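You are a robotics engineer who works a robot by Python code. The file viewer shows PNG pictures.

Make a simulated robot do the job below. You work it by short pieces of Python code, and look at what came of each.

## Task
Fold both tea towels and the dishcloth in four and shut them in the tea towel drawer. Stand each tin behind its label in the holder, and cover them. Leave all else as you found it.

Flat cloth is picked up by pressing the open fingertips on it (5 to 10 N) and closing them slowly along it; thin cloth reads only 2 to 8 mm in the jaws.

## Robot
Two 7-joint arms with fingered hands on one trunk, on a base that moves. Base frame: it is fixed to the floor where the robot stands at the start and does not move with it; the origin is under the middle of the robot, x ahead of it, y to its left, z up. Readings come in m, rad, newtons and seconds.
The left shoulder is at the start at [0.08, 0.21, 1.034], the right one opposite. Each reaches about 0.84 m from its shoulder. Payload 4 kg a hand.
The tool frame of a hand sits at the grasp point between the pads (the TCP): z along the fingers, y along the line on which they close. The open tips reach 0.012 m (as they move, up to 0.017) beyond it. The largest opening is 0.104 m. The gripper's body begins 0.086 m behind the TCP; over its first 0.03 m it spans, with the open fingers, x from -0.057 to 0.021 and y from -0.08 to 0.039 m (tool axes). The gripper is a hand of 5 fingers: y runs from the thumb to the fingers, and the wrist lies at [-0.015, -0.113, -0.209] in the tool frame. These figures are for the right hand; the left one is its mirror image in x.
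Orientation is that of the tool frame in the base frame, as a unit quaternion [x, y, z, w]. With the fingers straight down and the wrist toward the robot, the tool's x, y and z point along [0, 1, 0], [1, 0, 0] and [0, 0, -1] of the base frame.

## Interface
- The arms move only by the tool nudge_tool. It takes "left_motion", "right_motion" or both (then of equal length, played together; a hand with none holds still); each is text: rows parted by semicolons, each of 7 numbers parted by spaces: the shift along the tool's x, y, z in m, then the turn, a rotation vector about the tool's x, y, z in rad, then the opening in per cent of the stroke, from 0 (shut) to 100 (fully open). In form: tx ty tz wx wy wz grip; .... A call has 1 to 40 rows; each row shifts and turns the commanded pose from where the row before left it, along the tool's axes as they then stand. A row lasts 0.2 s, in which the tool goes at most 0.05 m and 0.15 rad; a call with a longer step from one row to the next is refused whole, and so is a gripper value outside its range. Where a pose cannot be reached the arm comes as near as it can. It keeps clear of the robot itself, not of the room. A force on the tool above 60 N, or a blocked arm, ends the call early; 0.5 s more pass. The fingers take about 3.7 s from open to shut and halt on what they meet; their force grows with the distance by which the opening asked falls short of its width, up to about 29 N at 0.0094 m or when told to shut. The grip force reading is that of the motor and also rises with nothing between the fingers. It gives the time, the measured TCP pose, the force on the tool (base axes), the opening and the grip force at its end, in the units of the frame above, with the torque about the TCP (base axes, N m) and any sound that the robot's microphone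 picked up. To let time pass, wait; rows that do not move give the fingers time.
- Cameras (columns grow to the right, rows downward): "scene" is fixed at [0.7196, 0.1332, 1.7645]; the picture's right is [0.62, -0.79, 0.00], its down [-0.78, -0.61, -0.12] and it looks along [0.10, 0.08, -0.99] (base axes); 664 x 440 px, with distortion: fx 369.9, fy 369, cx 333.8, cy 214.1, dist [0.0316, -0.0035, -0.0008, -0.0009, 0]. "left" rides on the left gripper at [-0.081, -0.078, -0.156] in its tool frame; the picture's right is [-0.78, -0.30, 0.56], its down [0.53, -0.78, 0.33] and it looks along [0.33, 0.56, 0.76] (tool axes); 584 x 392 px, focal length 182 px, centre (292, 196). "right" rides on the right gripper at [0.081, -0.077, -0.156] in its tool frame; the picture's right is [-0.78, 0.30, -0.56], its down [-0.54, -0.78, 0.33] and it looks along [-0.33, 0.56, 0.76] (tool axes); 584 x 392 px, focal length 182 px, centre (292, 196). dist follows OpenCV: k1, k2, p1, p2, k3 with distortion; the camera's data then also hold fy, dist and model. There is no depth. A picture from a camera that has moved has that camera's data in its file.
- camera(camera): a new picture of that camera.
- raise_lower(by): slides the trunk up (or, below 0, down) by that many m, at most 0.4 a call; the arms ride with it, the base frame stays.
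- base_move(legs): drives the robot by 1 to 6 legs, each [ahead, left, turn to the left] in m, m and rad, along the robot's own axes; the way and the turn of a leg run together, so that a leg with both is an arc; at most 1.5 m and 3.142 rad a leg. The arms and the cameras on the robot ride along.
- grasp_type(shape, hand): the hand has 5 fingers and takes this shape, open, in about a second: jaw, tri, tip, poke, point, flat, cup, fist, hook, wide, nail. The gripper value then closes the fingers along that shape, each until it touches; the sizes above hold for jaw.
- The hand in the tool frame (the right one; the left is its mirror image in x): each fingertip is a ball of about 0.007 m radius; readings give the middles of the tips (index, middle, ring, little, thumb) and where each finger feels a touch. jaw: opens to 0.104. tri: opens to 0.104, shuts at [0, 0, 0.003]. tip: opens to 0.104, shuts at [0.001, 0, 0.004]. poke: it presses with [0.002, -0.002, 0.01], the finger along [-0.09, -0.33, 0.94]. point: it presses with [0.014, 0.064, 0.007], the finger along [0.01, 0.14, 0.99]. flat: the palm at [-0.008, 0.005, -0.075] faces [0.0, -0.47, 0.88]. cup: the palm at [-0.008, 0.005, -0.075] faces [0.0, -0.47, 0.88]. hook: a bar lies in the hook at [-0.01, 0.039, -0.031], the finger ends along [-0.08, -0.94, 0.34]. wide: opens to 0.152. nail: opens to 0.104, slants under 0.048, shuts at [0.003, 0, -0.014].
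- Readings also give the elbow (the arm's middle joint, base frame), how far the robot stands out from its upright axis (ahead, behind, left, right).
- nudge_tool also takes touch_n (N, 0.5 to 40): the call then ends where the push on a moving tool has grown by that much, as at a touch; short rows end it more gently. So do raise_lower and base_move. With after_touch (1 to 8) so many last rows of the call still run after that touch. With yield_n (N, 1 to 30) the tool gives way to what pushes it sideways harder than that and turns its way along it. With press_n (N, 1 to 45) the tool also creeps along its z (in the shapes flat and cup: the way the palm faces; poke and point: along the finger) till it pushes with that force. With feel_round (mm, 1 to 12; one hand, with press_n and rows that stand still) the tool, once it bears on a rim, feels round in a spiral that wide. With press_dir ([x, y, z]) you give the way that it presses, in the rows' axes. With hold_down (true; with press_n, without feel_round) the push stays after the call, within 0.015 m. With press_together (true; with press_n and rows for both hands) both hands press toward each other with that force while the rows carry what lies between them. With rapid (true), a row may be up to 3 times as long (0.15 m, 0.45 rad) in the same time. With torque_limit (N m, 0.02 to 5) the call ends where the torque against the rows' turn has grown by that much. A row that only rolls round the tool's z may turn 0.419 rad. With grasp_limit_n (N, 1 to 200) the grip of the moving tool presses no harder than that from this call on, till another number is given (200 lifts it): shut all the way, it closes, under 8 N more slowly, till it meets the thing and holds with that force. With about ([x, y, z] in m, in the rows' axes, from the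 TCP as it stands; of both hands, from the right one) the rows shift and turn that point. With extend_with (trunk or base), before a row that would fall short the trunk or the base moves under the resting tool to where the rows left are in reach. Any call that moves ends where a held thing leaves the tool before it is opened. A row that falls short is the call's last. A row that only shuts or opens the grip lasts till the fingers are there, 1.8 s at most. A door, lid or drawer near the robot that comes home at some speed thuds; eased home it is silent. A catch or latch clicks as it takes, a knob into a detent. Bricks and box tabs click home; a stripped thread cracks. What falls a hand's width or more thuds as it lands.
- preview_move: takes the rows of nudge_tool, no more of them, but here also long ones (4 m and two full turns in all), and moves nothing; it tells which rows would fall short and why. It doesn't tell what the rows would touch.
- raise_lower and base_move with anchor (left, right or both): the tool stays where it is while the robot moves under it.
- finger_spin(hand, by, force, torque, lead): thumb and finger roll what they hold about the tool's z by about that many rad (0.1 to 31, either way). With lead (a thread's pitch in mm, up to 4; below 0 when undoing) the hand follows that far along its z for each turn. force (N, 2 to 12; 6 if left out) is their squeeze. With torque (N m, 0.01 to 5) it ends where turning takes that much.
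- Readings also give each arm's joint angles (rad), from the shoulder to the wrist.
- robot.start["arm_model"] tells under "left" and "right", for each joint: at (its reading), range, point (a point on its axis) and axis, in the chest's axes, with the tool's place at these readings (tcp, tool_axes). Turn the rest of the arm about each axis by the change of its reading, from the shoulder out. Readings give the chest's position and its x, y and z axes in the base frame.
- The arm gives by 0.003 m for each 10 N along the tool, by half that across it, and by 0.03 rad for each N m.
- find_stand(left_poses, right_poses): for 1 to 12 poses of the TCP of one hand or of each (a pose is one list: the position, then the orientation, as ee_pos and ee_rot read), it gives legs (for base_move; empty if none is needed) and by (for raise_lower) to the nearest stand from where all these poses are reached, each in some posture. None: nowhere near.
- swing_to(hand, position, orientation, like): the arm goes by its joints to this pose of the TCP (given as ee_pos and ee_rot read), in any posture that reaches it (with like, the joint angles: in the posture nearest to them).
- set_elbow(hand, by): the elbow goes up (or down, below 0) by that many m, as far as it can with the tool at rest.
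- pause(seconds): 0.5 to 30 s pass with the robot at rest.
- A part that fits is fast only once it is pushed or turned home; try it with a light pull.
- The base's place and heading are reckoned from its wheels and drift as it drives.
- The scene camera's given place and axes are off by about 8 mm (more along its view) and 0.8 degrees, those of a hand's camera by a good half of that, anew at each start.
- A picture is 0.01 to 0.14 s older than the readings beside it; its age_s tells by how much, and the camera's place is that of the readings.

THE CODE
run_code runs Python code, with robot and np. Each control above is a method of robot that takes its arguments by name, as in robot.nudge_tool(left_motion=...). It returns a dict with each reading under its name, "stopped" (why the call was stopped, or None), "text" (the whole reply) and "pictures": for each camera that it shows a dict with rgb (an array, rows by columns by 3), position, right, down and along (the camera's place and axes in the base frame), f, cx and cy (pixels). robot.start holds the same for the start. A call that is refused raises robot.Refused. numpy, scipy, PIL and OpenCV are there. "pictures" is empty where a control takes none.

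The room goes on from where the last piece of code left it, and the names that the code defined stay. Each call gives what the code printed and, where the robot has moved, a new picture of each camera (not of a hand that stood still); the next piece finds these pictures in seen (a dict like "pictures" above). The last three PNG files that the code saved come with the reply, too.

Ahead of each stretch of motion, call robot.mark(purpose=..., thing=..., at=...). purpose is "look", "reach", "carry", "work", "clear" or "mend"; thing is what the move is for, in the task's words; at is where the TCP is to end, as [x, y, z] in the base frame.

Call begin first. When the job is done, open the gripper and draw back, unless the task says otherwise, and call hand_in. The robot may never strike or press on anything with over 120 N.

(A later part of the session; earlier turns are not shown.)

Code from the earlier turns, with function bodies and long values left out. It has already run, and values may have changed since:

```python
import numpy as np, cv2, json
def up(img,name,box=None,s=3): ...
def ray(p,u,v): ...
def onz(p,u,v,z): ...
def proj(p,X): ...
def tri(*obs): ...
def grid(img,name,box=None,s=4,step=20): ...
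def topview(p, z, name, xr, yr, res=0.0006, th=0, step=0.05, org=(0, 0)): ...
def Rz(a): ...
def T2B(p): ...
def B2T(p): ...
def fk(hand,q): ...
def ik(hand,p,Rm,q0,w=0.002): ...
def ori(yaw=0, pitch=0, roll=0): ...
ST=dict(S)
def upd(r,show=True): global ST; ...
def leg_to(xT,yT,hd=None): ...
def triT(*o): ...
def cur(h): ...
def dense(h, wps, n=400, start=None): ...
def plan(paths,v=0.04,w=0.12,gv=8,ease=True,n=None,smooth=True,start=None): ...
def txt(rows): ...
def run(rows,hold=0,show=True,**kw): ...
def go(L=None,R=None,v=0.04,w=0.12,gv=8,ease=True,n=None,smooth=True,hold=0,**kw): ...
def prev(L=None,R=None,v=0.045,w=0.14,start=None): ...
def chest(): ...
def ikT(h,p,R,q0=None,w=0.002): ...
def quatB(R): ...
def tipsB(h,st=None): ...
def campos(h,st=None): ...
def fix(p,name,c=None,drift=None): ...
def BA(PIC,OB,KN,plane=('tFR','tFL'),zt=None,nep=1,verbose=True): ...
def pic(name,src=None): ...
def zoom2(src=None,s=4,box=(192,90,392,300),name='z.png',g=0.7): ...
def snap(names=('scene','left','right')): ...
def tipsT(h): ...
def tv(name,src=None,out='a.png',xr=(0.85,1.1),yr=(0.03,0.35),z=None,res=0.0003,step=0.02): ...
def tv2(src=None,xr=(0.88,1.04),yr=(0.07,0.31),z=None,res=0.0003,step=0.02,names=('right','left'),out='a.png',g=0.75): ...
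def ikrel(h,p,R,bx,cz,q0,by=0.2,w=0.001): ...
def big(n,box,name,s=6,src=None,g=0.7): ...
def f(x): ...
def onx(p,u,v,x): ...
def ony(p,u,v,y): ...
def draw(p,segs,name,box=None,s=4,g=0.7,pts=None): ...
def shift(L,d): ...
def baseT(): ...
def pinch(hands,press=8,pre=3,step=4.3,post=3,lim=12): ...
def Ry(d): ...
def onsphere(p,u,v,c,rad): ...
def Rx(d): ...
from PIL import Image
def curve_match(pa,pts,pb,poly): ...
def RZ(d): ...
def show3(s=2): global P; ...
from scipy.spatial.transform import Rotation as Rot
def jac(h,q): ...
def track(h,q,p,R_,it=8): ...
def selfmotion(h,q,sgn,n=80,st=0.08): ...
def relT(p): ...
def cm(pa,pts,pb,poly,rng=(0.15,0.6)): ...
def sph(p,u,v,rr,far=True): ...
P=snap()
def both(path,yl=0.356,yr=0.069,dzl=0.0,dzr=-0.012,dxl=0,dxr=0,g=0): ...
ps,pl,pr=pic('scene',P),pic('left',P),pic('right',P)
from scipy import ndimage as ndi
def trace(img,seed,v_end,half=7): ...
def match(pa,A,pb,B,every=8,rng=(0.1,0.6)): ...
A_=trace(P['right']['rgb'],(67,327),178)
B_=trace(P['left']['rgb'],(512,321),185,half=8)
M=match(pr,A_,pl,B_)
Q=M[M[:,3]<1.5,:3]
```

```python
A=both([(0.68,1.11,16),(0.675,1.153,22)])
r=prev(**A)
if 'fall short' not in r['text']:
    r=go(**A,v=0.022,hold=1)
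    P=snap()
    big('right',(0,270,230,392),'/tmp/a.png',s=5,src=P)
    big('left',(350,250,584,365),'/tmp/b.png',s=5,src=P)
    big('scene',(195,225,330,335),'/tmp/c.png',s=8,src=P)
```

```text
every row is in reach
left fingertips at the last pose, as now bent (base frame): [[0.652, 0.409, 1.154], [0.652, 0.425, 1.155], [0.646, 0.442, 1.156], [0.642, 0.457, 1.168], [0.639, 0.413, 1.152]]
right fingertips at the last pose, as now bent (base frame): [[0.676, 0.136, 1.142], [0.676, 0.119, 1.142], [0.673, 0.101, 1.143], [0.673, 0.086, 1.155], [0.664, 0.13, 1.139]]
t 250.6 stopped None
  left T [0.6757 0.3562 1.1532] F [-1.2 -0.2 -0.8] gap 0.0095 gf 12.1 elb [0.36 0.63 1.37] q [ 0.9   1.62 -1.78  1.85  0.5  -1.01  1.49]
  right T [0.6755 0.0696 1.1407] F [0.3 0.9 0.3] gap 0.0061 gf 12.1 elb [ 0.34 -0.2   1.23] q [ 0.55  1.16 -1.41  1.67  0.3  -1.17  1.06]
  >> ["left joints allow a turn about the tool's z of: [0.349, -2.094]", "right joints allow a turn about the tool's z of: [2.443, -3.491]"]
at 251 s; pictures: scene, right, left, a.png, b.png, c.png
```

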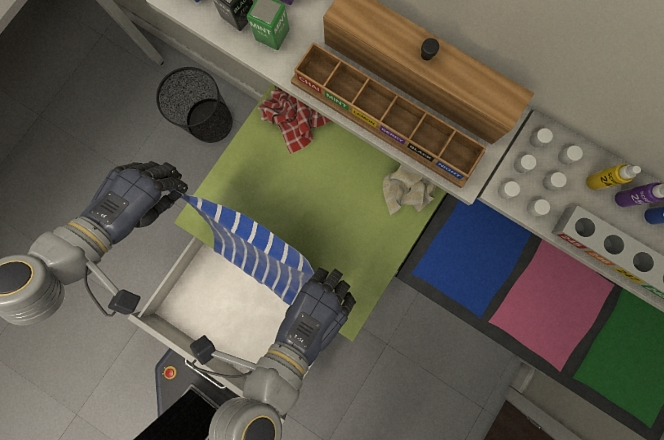

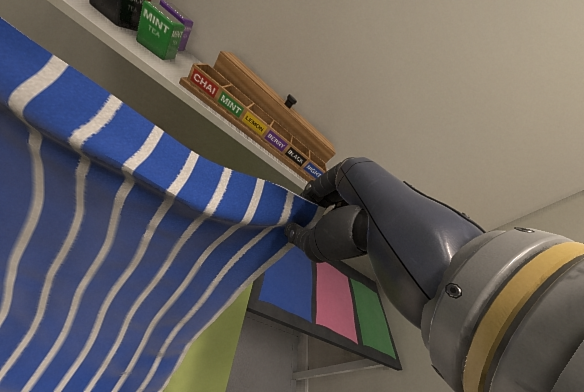

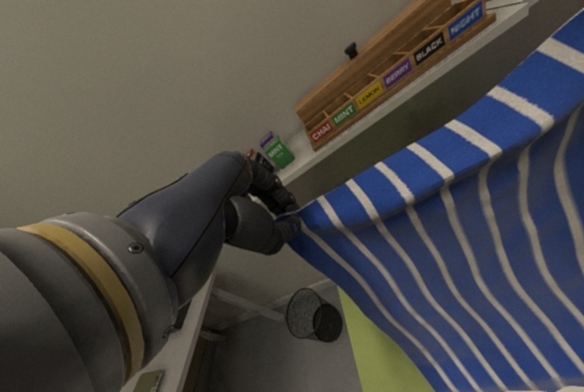

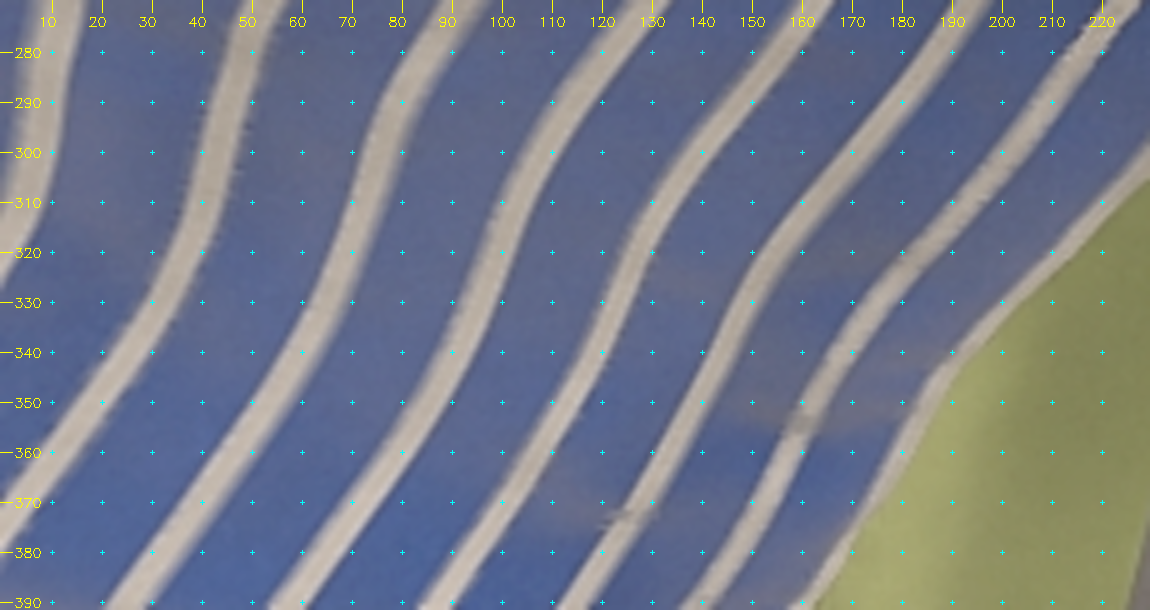

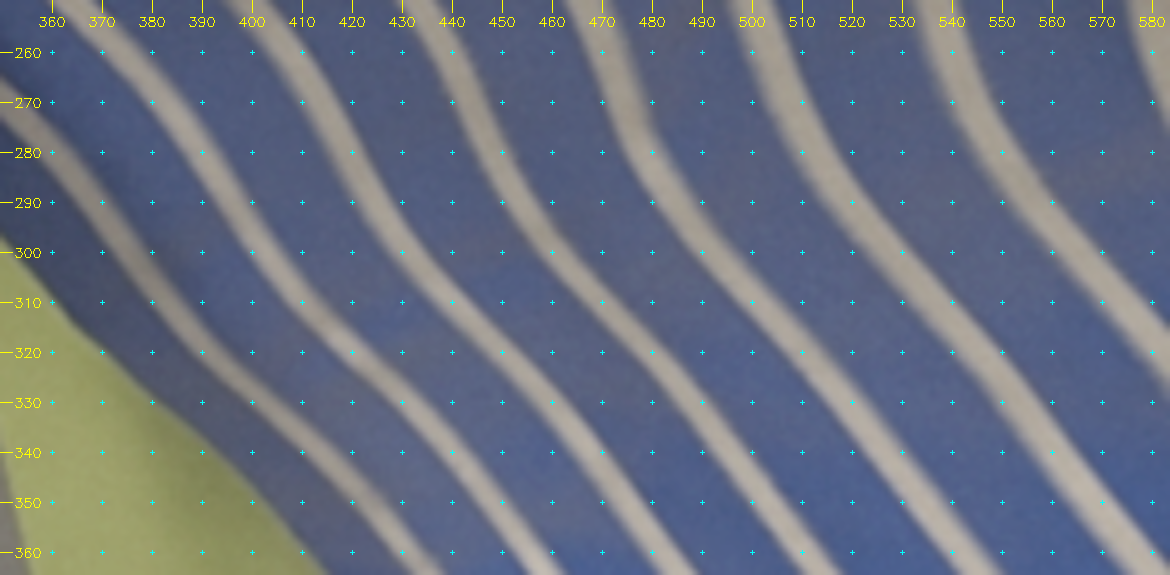

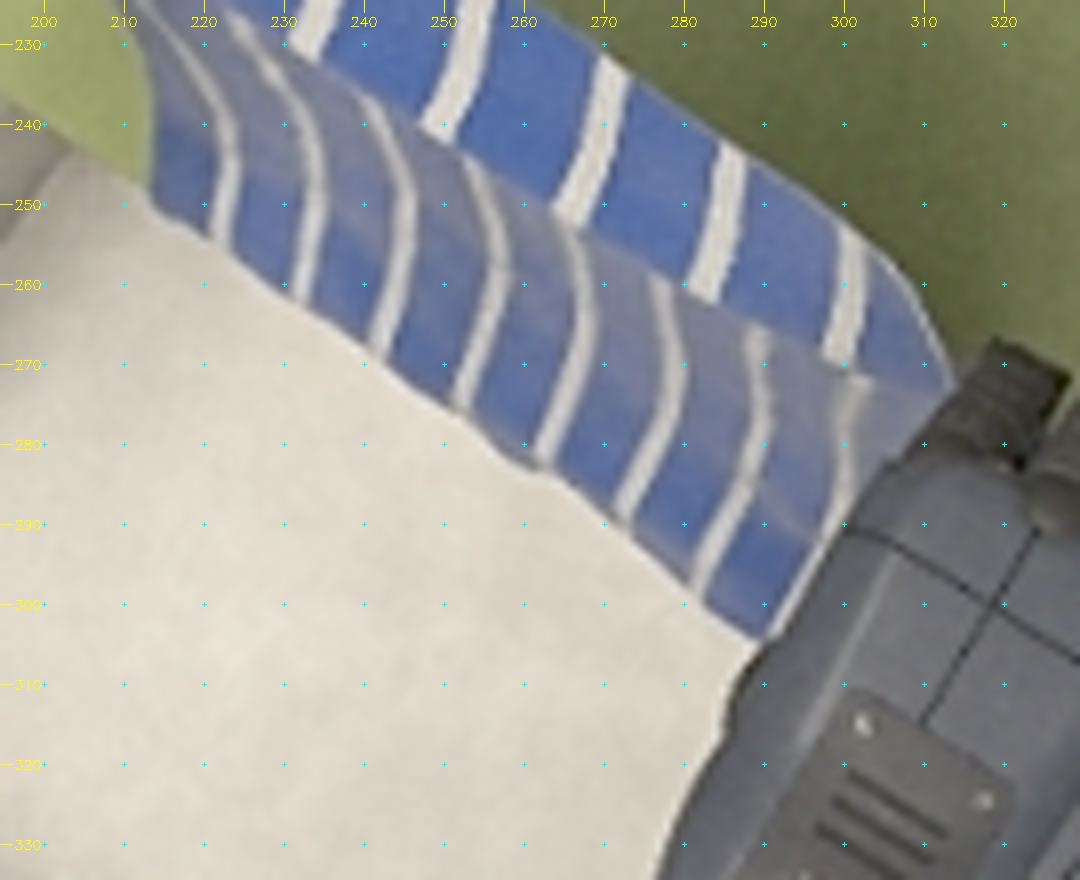

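```python
path=[(0.684,1.153,20),(0.705,1.095,14),(0.735,1.04,12),(0.75,0.988,14),(0.725,0.937,16),(0.668,0.875,18),(0.62,0.825,22),(0.592,0.80,26)]
fr=[1,1,1,0.9,0.7,0.5,0.3,0.1]
L=[((x,0.355,z),ori(0,p),0) for x,z,p in path]
R=[((x+0.008*(1-f),0.068,z-0.012*f),ori(0,p),0) for (x,z,p),f in zip(path,fr)]
r=prev(L=L,R=R)
if 'fall short' not in r['text']:
    robot.mark(purpose='work',thing='blue tea towel: first fold',at=list(map(float,T2B(np.array([0.556,0.355,0.765])))))
    r=go(L=L,R=R,v=0.024,hold=1)
    show3()
```

```text
every row is in reach
left fingertips at the last pose, as now bent (base frame): [[0.569, 0.402, 0.802], [0.569, 0.418, 0.802], [0.563, 0.434, 0.803], [0.558, 0.45, 0.815], [0.556, 0.406, 0.799]]
right fingertips at the last pose, as now bent (base frame): [[0.6, 0.129, 0.801], [0.599, 0.112, 0.801], [0.597, 0.094, 0.801], [0.596, 0.079, 0.813], [0.588, 0.123, 0.797]]
t 255.9 stopped None
  left T [0.592  0.3558 0.8002] F [0.2 3.2 1. ] gap 0.0095 gf 12.4 elb [0.26 0.57 1.12] q [ 1.05  0.65 -2.24  1.18 -0.91 -0.79  2.11]
  right T [0.599  0.0698 0.7994] F [0.5 1.  2.4] gap 0.0061 gf 11.8 elb [ 0.18 -0.1   1.07] q [ 0.71  0.35 -1.6   1.03 -1.11 -0.52  1.8 ]
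  >> ["left joints allow a turn about the tool's z of: [1.396, -4.712]", "right joints allow a turn about the tool's z of: [2.269, -5.585]"]
at 256 s; pictures: scene, right, left, scene.png, left.png, right.png
```

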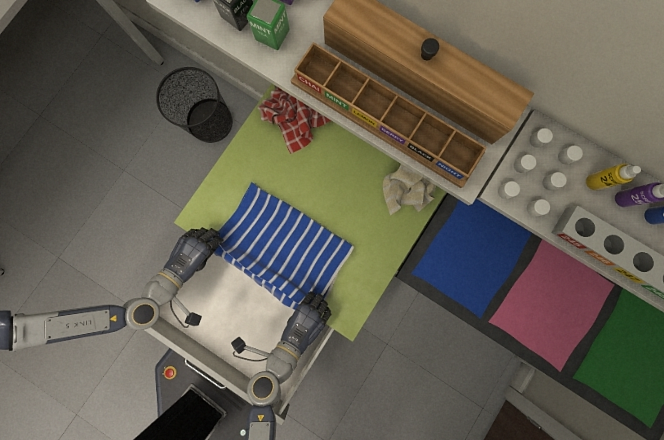

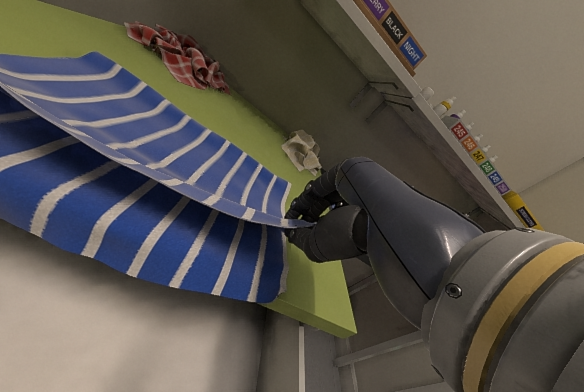

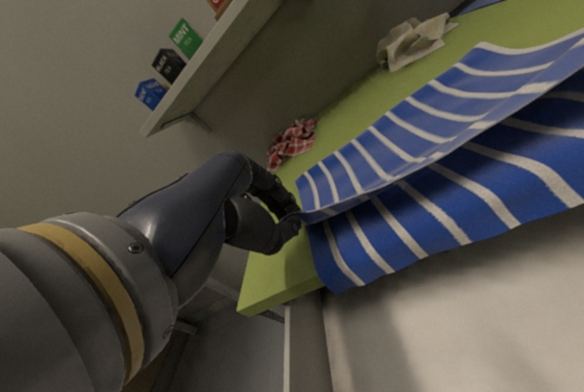

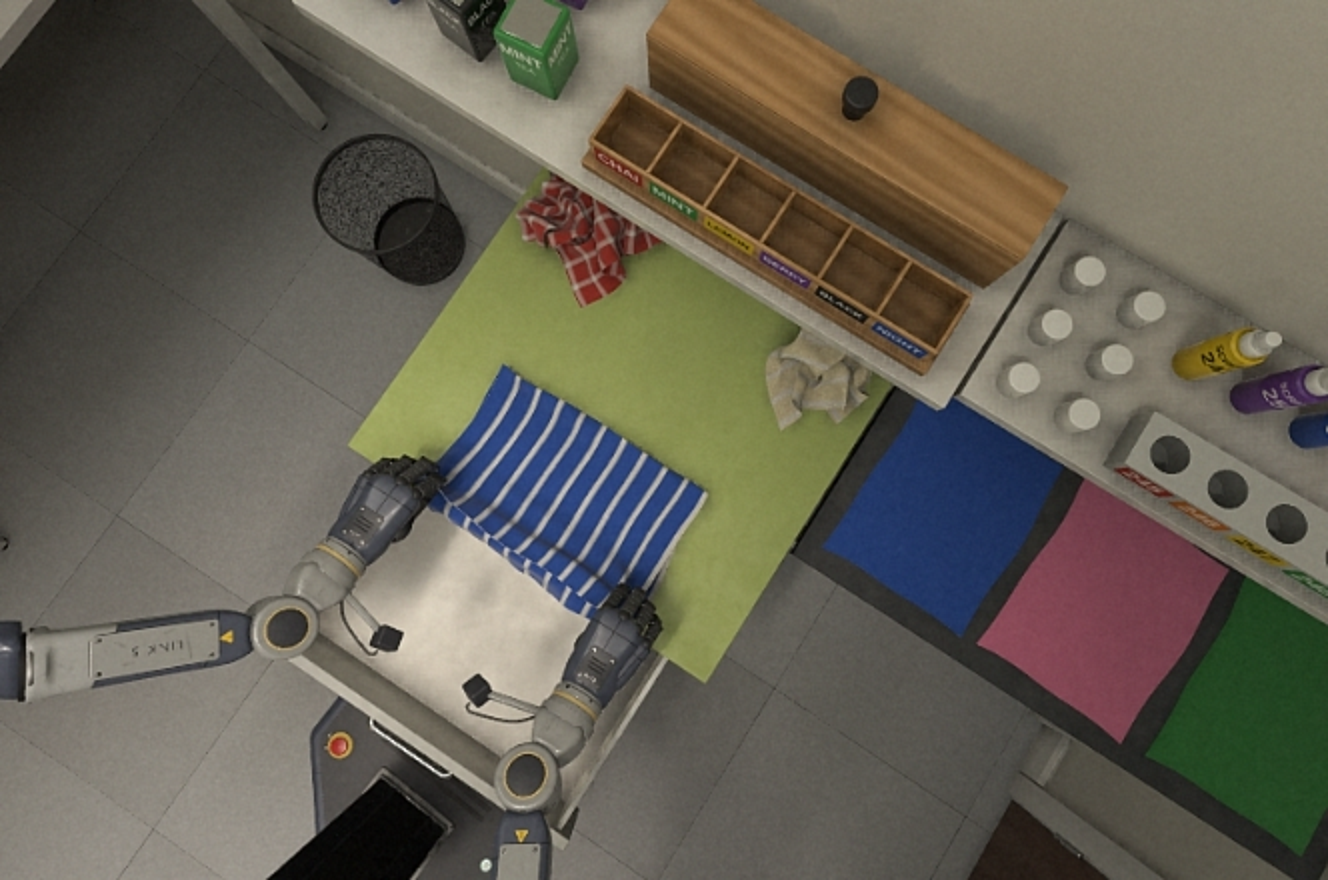

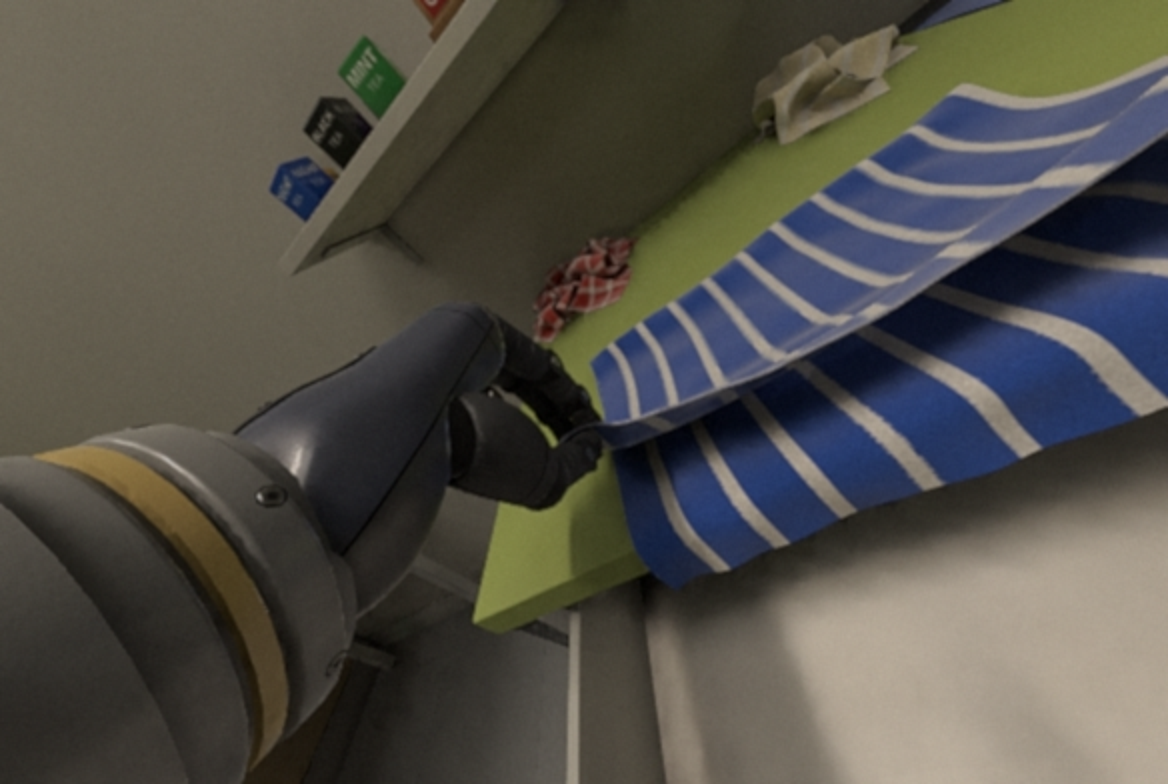

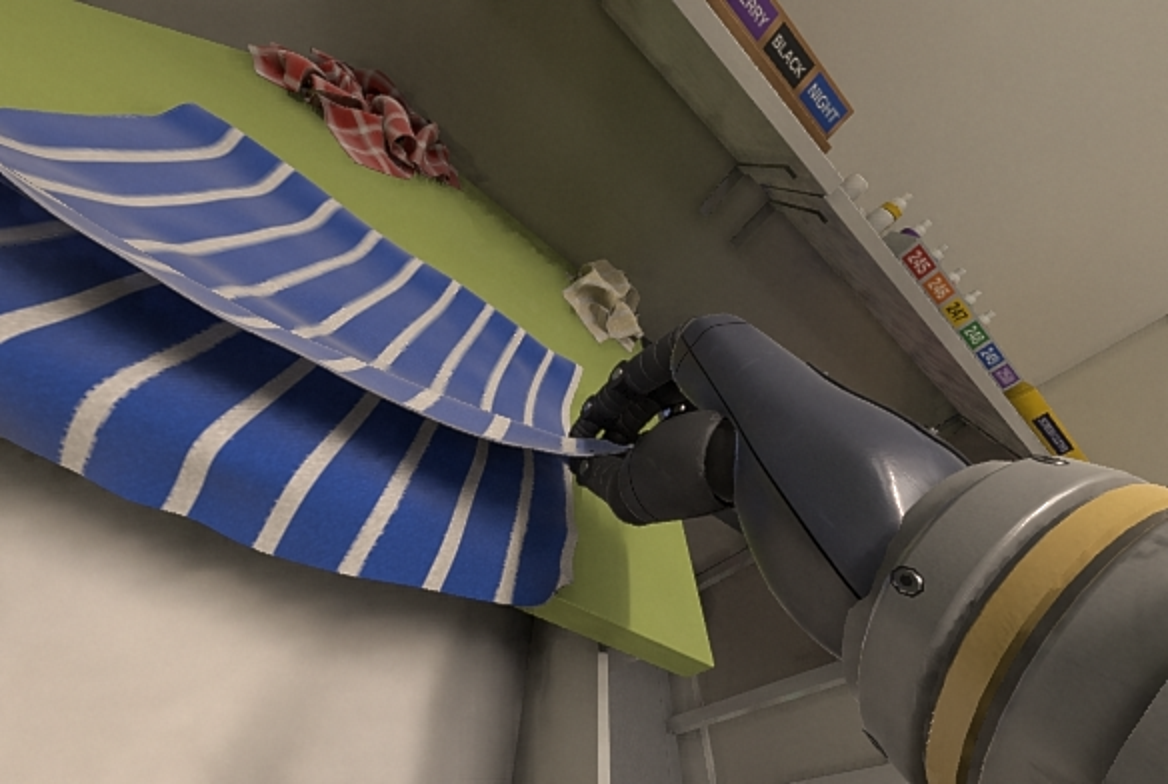

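```python
ps,pl,pr=pic('scene',P),pic('left',P),pic('right',P)
for n,a,b in [('s4',(516,228),(35,236)),('s5',(576,208),(87,257))]:
    print(n,triT((pl,*a),(pr,*b)))
for n,a,b in [('s3',(468,244),(35,236)),('s4',(516,228),(87,257)),('s5',(576,208),(131,276))]:
    print(n,triT((pl,*a),(pr,*b)))
print('lower left corner',B2T(onx(pl,338,294,T2B(np.array([0.548,0.37,0.72]))[0])))
print('fold corners',B2T(onz(ps,251.5,182.5,0.755)),B2T(onz(ps,354,247,0.755)))
tv('scene',P,'/tmp/a.png',xr=(0.5,0.85),yr=(-0.02,0.45),z=0.745,res=0.0005)
big('right',(200,190,330,320),'/tmp/b.png',s=7,src=P)
big('left',(270,180,400,310),'/tmp/c.png',s=7,src=P)
```

```text
s4 (array([0.5291, 0.2177, 0.7526]), [0.0019, 0.0019])
s5 (array([0.5276, 0.1911, 0.7526]), [0.0023, 0.0023])
s3 (array([0.5487, 0.2352, 0.7149]), [0.0001, 0.0001])
s4 (array([0.5479, 0.2025, 0.7126]), [0.0002, 0.0002])
s5 (array([0.5455, 0.1693, 0.7127]), [0.0003, 0.0003])
lower left corner [0.5403 0.2833 0.7847]
fold corners [0.778  0.3838 0.755 ] [0.7784 0.0486 0.755 ]
at 256 s; pictures: a.png, b.png, c.png
```

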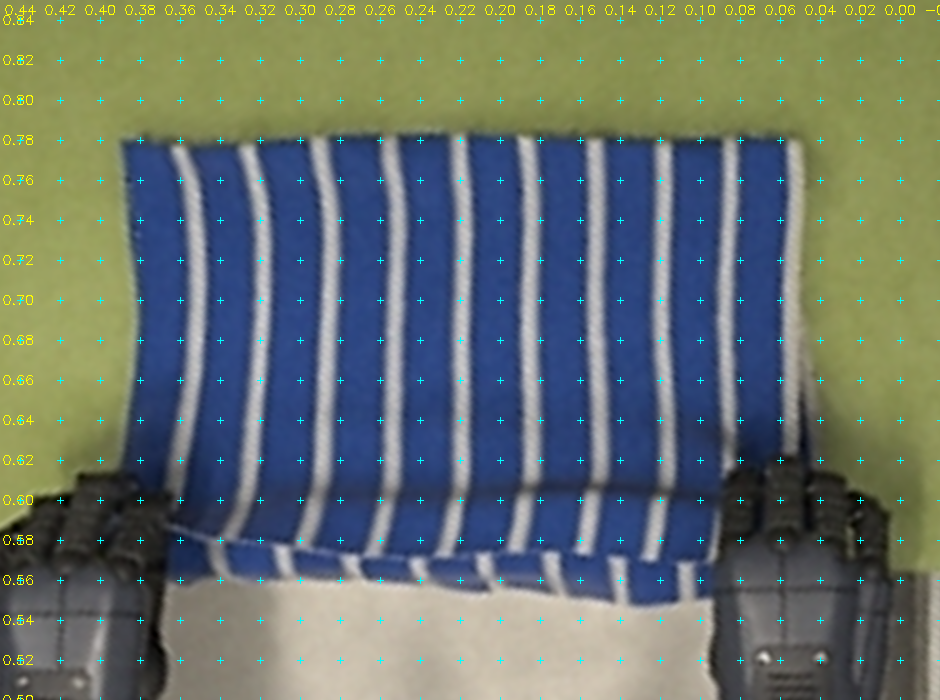

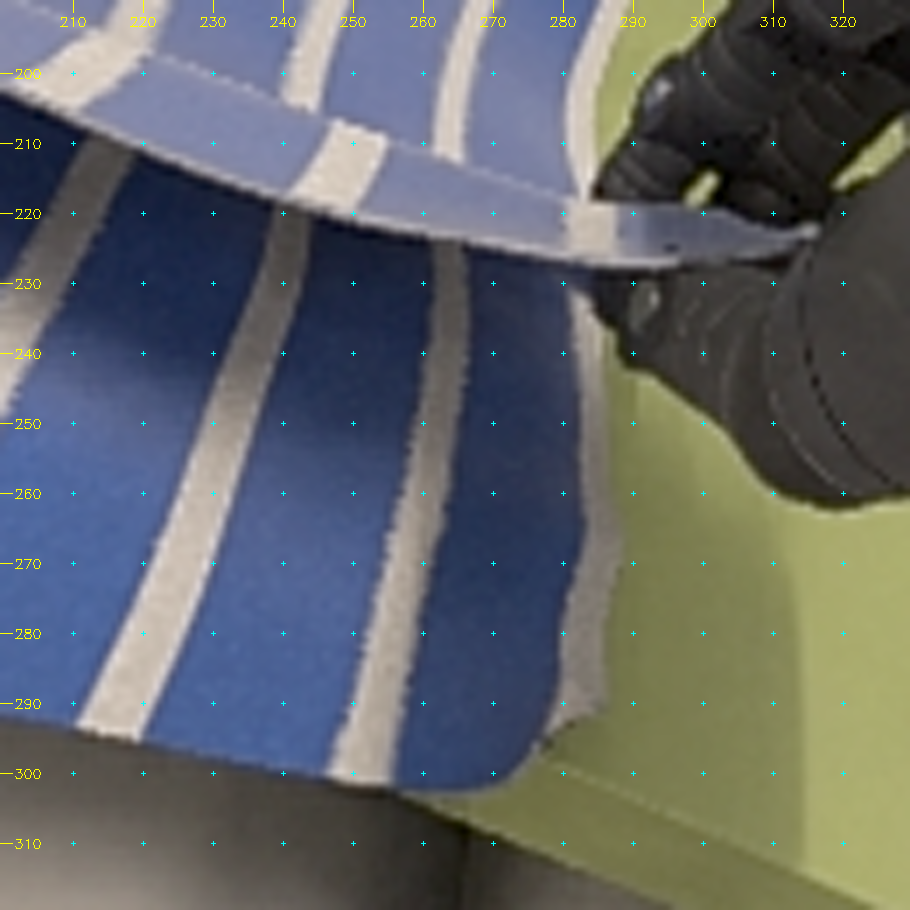

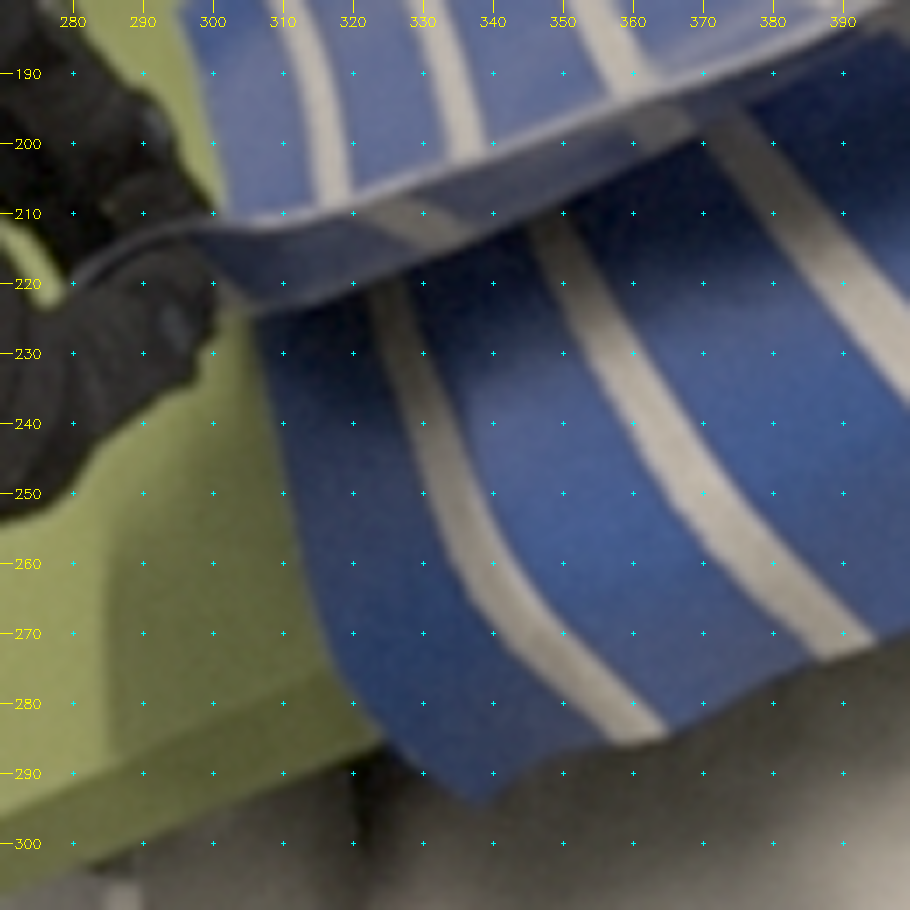

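```python
L=[((0.565,0.346,0.778),ori(0,36),0),((0.543,0.339,0.760),ori(0,45),0)]
R=[((0.571,0.059,0.778),ori(0,36),0),((0.548,0.052,0.760),ori(0,45),0)]
L2=[((0.543,0.339,0.760),ori(0,45),24),((0.515,0.339,0.762),ori(0,45),30),((0.49,0.35,0.81),ori(0,38),40)]
R2=[((0.548,0.052,0.760),ori(0,45),24),((0.515,0.055,0.762),ori(0,45),30),((0.485,0.10,0.80),ori(0,42),45)]
r=prev(L=L+L2,R=R+R2)
if 'fall short' not in r['text']:
    r=go(L=L,R=R,v=0.016,w=0.08)
    robot.mark(purpose='clear',thing='blue tea towel',at=list(map(float,T2B(np.array([0.49,0.35,0.81])))))
    r=go(L=L2,R=R2,v=0.02,gv=6)
    P=snap()
    tv('scene',P,'/tmp/a.png',xr=(0.5,0.85),yr=(-0.02,0.45),z=0.745,res=0.0005)
    for k in ['left','right']:
        im=Image.fromarray(P[k]['rgb']); im=im.resize((im.width*2,im.height*2),Image.BICUBIC); im.save(f'/tmp/{k}.png')
```

```text
left hand would fall short: row 5, 6 (row 5: joint 3 at its end (1 is at the shoulder); short by 0.01 m and 0.017 rad; another posture of the arm reaches the last pose; with extend_with the robot looks for a place from which the rows are in reach)
left fingertips at the last pose, as now bent (base frame): [[0.467, 0.387, 0.813], [0.467, 0.403, 0.814], [0.461, 0.42, 0.814], [0.453, 0.435, 0.825], [0.455, 0.391, 0.808]]
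right fingertips at the last pose, as now bent (base frame): [[0.483, 0.149, 0.803], [0.482, 0.132, 0.803], [0.48, 0.115, 0.802], [0.476, 0.099, 0.813], [0.472, 0.143, 0.796]]
at 256 s; pictures: scene
```

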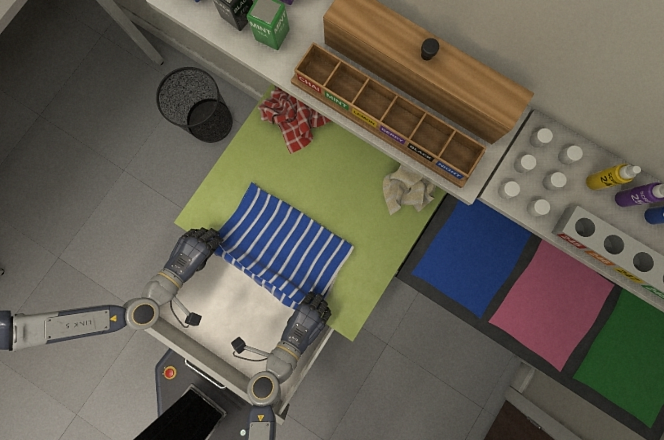

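```python
r=upd(robot.set_elbow(hand='left',by=-0.045))
r=prev(L=L+L2,R=R+R2)
```

```text
t 257.0 stopped None
  left T [0.5921 0.3555 0.8005] F [-0.9  2.1 -0.7] gap 0.0095 gf 11.8 elb [0.18 0.53 1.08] q [ 1.38  0.4  -2.09  1.18 -1.16 -0.54  1.87]
  right T [0.5988 0.0695 0.7995] F [0.3 0.6 2. ] gap 0.0061 gf 12.0 elb [ 0.18 -0.1   1.07] q [ 0.71  0.35 -1.6   1.03 -1.1  -0.52  1.8 ]
left hand would fall short: row 5, 6 (row 5: joint 3 at its end (1 is at the shoulder); short by 0.01 m and 0.017 rad; another posture of the arm reaches the last pose; with extend_with the robot looks for a place from which the rows are in reach)
left fingertips at the last pose, as now bent (base frame): [[0.467, 0.387, 0.813], [0.467, 0.403, 0.814], [0.461, 0.42, 0.814], [0.453, 0.435, 0.824], [0.455, 0.391, 0.808]]
right fingertips at the last pose, as now bent (base frame): [[0.483, 0.149, 0.803], [0.482, 0.132, 0.803], [0.48, 0.115, 0.802], [0.476, 0.1, 0.813], [0.473, 0.143, 0.796]]
at 257 s; pictures: scene
```

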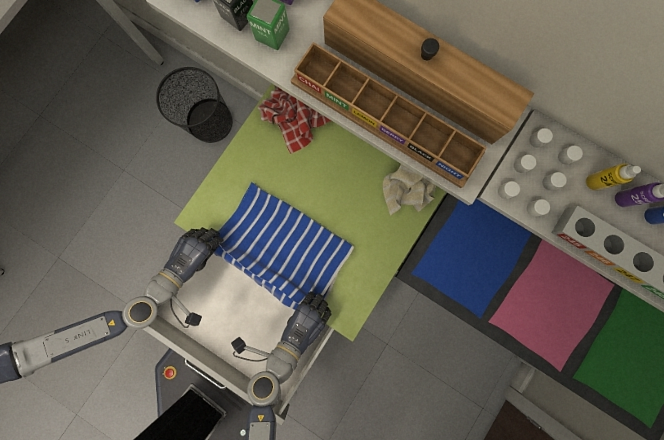

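```python
def simpath(h,path,dz=0,dx=0,n=6,q=None,start=None):
    q=np.array(ST[h+'_joint angles']) if q is None else q
    ax=np.array(ST['chest axes']); c=np.array(ST['chest position'])
    def rel(p,R_,f): 
        return ax@(T2B(np.array(p)-np.array([dx,0,dz])*f)-c), ax@RTm@R_
    p0,R0=cur(h) if start is None else start
    for t in np.linspace(0,1,n): q=track(h,q,*rel(p0,R0,t),3)
    out=[q.copy()]
    for p1,R1,*_ in path:
        rv=Rot.from_matrix(R1@R0.T).as_rotvec()
        for t in np.linspace(0,1,n): q=track(h,q,*rel(np.array(p0)*(1-t)+np.array(p1)*t,Rot.from_rotvec(rv*t).as_matrix()@R0,1),3)
        out.append(q.copy()); p0,R0=np.array(p1),R1
    return np.array(out)
RTm=np.array([T2B(e) for e in np.eye(3)]).T
for dz in [0,-0.1,-0.2]:
    print(dz); print(np.round(simpath('left',L+L2,dz),2)); print(np.round(simpath('right',R+R2,dz),2))
```

```text
0
[[ 1.37  0.4  -2.08  1.18 -1.16 -0.53  1.88]
 [ 1.35  0.36 -2.25  0.99 -1.6  -0.78  2.4 ]
 [ 1.19  0.26 -2.2   0.71 -1.8  -1.05  2.67]
 [ 1.19  0.26 -2.2   0.71 -1.8  -1.05  2.67]
 [ 1.35  0.29 -2.46  0.78 -1.72 -1.12  2.64]
 [ 1.58  0.52 -2.73  1.25 -1.44 -1.05  2.34]]
[[ 0.69  0.35 -1.59  1.02 -1.1  -0.52  1.81]
 [ 0.79  0.31 -1.81  0.86 -1.63 -0.71  2.38]
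 [ 0.57  0.29 -1.79  0.59 -1.77 -1.    2.7 ]
 [ 0.57  0.29 -1.79  0.59 -1.77 -1.    2.7 ]
 [ 0.9   0.25 -2.08  0.7  -1.8  -1.03  2.65]
 [ 1.2   0.28 -2.46  1.03 -1.57 -1.04  2.33]]
-0.1
[[ 1.45  0.57 -2.16  1.58 -0.69 -0.7   1.46]
 [ 1.64  0.5  -2.42  1.47 -1.28 -0.73  1.94]
 [ 1.61  0.47 -2.56  1.3  -1.58 -0.95  2.28]
 [ 1.61  0.47 -2.56  1.3  -1.58 -0.95  2.28]
 [ 1.66  0.51 -2.69  1.35 -1.56 -1.04  2.28]
 [ 1.77  0.68 -2.77  1.7  -1.32 -0.98  2.  ]]
[[ 0.95  0.41 -1.76  1.44 -0.64 -0.66  1.27]
 [ 1.33  0.34 -2.13  1.36 -1.3  -0.59  1.81]
 [ 1.31  0.39 -2.31  1.21 -1.64 -0.83  2.27]
 [ 1.31  0.39 -2.31  1.21 -1.64 -0.83  2.27]
 [ 1.4   0.44 -2.5   1.29 -1.58 -0.93  2.25]
 [ 1.48  0.42 -2.65  1.51 -1.4  -1.    1.96]]
-0.2
[[ 1.39  0.7  -2.03  1.89 -0.37 -0.91  1.19]
 [ 1.66  0.61 -2.37  1.84 -0.91 -0.8   1.54]
 [ 1.73  0.6  -2.58  1.72 -1.36 -0.9   1.93]
 [ 1.73  0.6  -2.58  1.72 -1.36 -0.9   1.93]
 [ 1.77  0.65 -2.7   1.77 -1.38 -0.99  1.95]
 [ 1.83  0.78 -2.71  2.07 -1.1  -0.98  1.67]]
[[ 0.9   0.54 -1.68  1.73 -0.34 -0.92  1.04]
 [ 1.34  0.44 -2.11  1.72 -0.84 -0.72  1.35]
 [ 1.49  0.49 -2.39  1.63 -1.33 -0.76  1.84]
 [ 1.49  0.49 -2.39  1.63 -1.33 -0.76  1.84]
 [ 1.54  0.55 -2.54  1.7  -1.34 -0.87  1.87]
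 [ 1.56  0.49 -2.64  1.88 -1.19 -1.    1.59]]
at 257 s; pictures: none, as the robot has not moved
```

```python
L=[((0.565,0.346,0.778),ori(0,32),0),((0.543,0.339,0.760),ori(0,37),0)]
R=[((0.571,0.059,0.778),ori(0,32),0),((0.548,0.052,0.760),ori(0,37),0)]
L2=[((0.543,0.339,0.760),ori(0,37),22),((0.518,0.339,0.772),ori(0,34),26),((0.51,0.35,0.83),ori(-10,22),36)]
R2=[((0.548,0.052,0.760),ori(0,37),22),((0.518,0.055,0.772),ori(0,36),26),((0.495,0.09,0.81),ori(0,36),40)]
r=prev(L=L+L2,R=R+R2)
if 'fall short' not in r['text']:
    r=go(L=L,R=R,v=0.016,w=0.08)
    robot.mark(purpose='clear',thing='blue tea towel',at=list(map(float,T2B(np.array([0.51,0.35,0.83])))))
    r=go(L=L2,R=R2,v=0.02,gv=6)
    P=snap()
    tv('scene',P,'/tmp/a.png',xr=(0.5,0.85),yr=(-0.02,0.45),z=0.745,res=0.0005)
    for k in ['left','right']:
        im=Image.fromarray(P[k]['rgb']); im=im.resize((im.width*2,im.height*2),Image.BICUBIC); im.save(f'/tmp/{k}.png')
```

```text
every row is in reach
left fingertips at the last pose, as now bent (base frame): [[0.486, 0.388, 0.83], [0.489, 0.403, 0.831], [0.486, 0.421, 0.832], [0.485, 0.437, 0.844], [0.474, 0.394, 0.828]]
right fingertips at the last pose, as now bent (base frame): [[0.494, 0.14, 0.812], [0.494, 0.123, 0.812], [0.491, 0.106, 0.812], [0.488, 0.09, 0.823], [0.483, 0.134, 0.806]]
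t 258.9 stopped None
  left T [0.5432 0.3388 0.7602] F [-0.4  2.7 -1.5] gap 0.0095 gf 12.0 elb [0.19 0.51 1.08] q [ 1.35  0.33 -2.33  0.91 -1.64 -0.87  2.48]
  right T [0.5479 0.0519 0.7596] F [1.8 1.5 0.9] gap 0.0061 gf 12.3 elb [ 0.17 -0.1   1.07] q [ 0.84  0.3  -1.94  0.79 -1.69 -0.8   2.5 ]
  >> ["left joints allow a turn about the tool's z of: [1.92, -1.745]", "right joints allow a turn about the tool's z of: [5.236, -2.094]"]
t 261.7 stopped None
  left T [0.5097 0.3504 0.8299] F [-0.7  2.1  0. ] gap 0.0362 gf 0.0 elb [0.18 0.61 1.14] q [ 1.52  0.71 -2.52  1.52 -0.98 -0.64  1.88]
  right T [0.4947 0.0902 0.8097] F [ 1.  -0.1 -0.2] gap 0.0408 gf 0.1 elb [ 0.13 -0.13  1.08] q [ 1.32  0.34 -2.48  1.19 -1.44 -0.9   2.16]
  >> ["left joints allow a turn about the tool's z of: [1.222, -2.269]", "right joints allow a turn about the tool's z of: [3.142, -5.585]"]
at 263 s; pictures: scene, right, left, a.png, left.png, right.png
```

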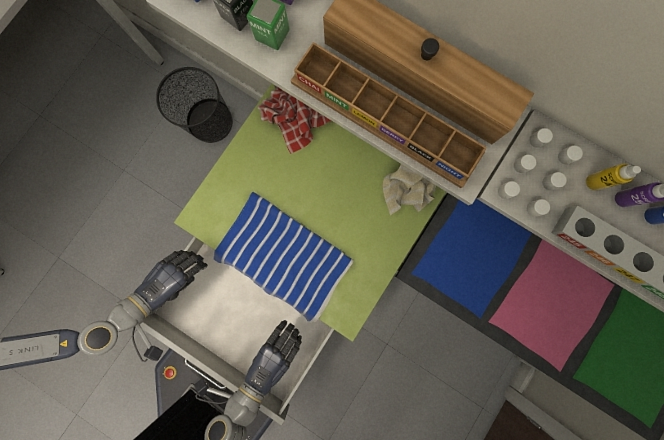

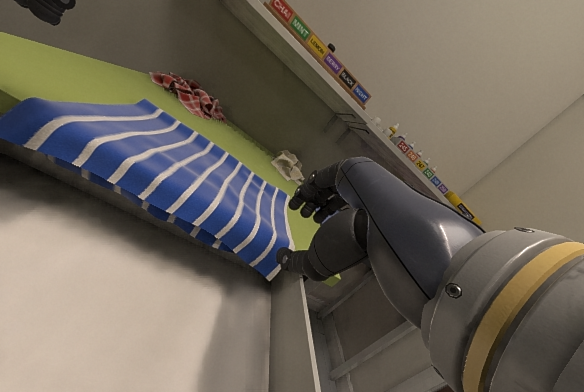

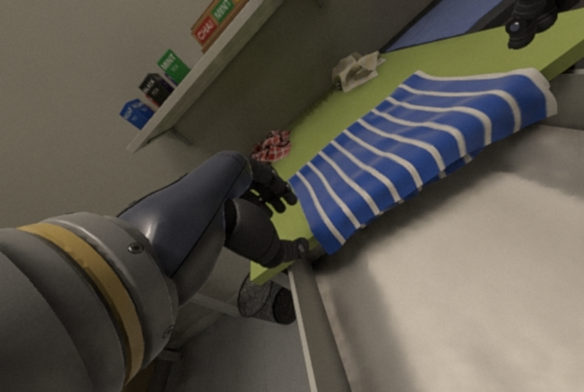

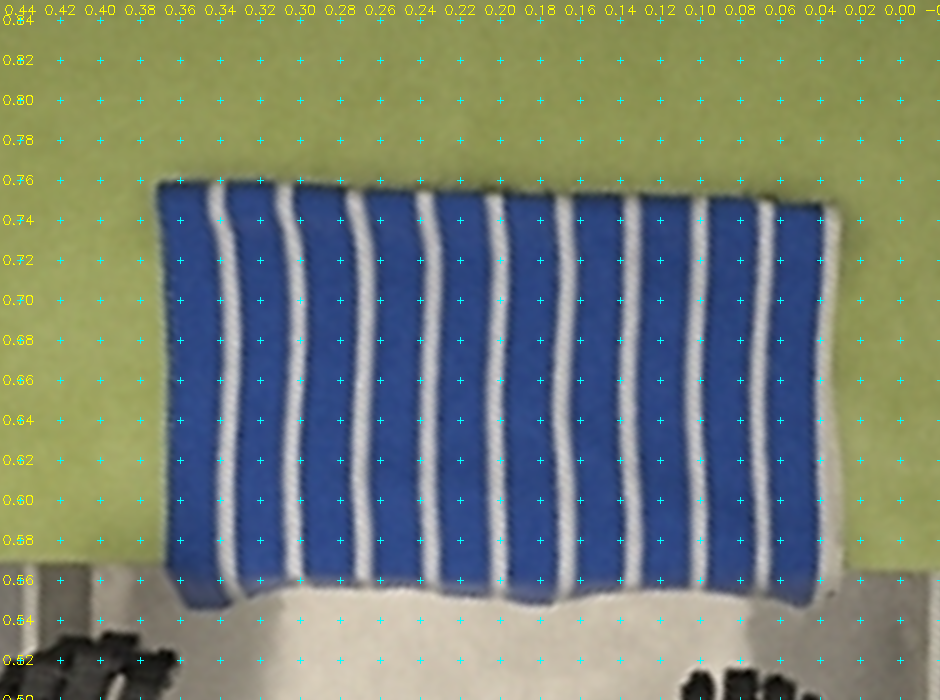

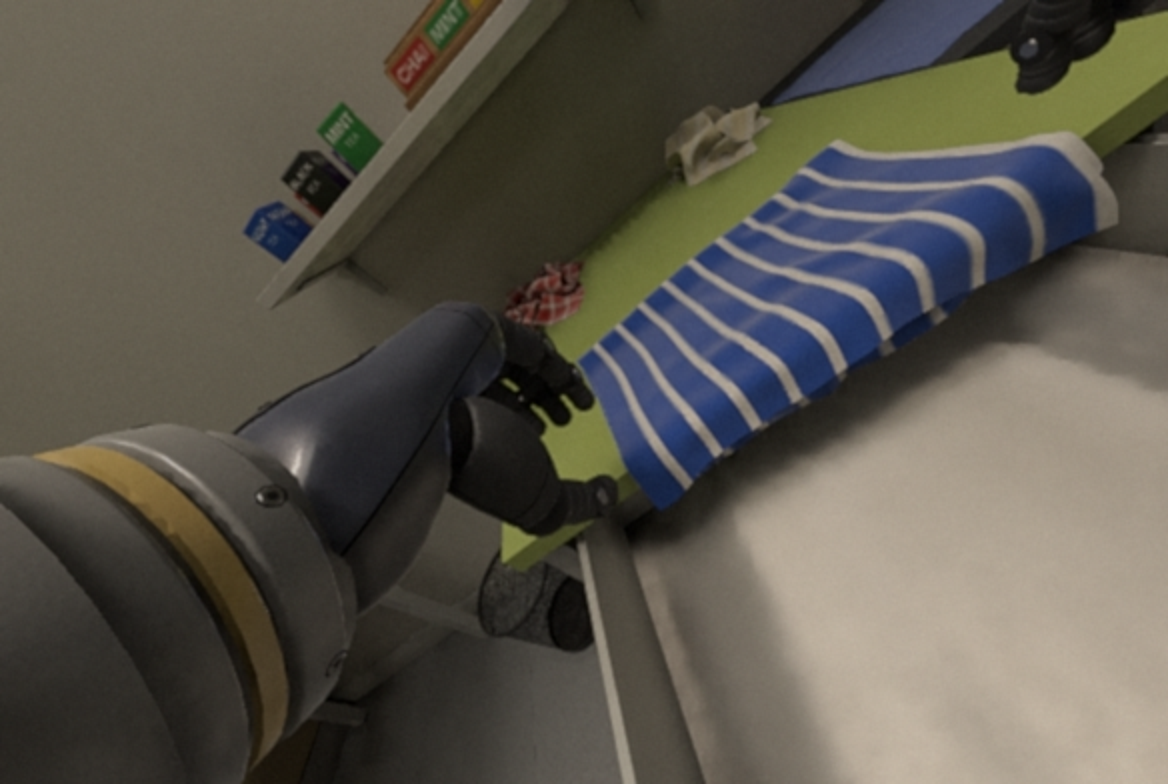

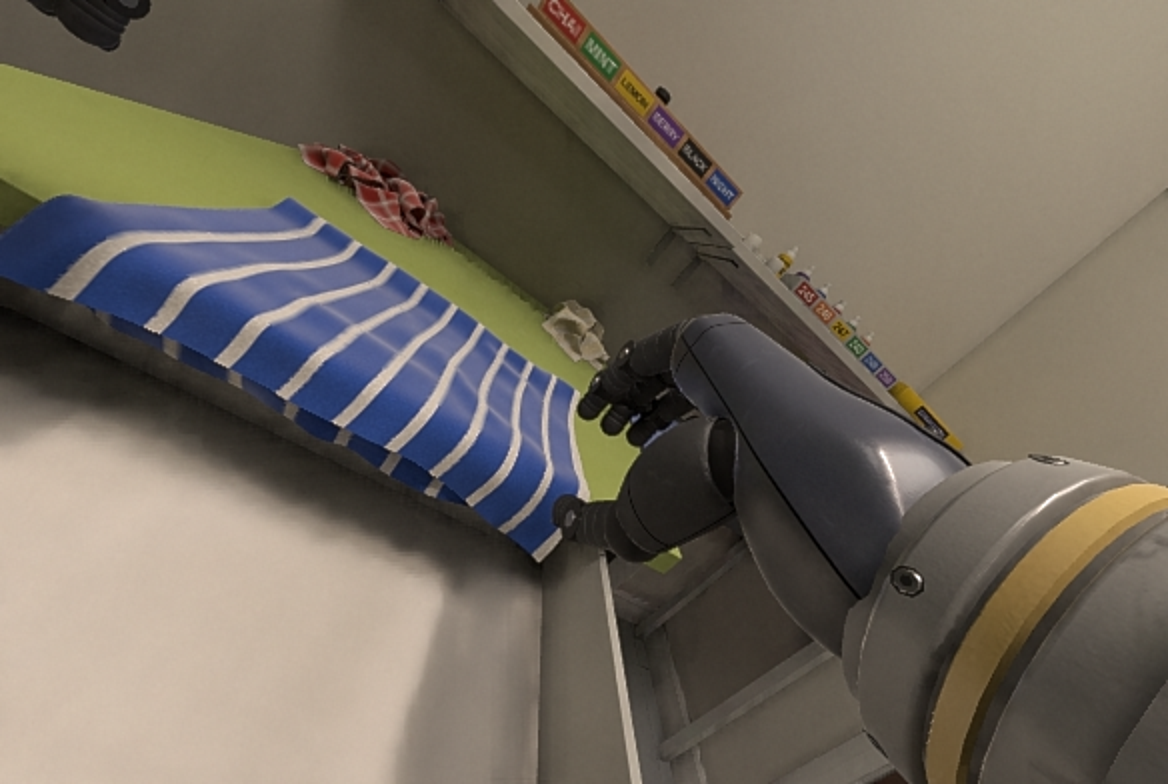

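```python
big('right',(60,140,260,270),'/tmp/a.png',s=6,src=P)
big('left',(340,130,520,250),'/tmp/b.png',s=6,src=P)
```

```text
at 263 s; pictures: a.png, b.png
```

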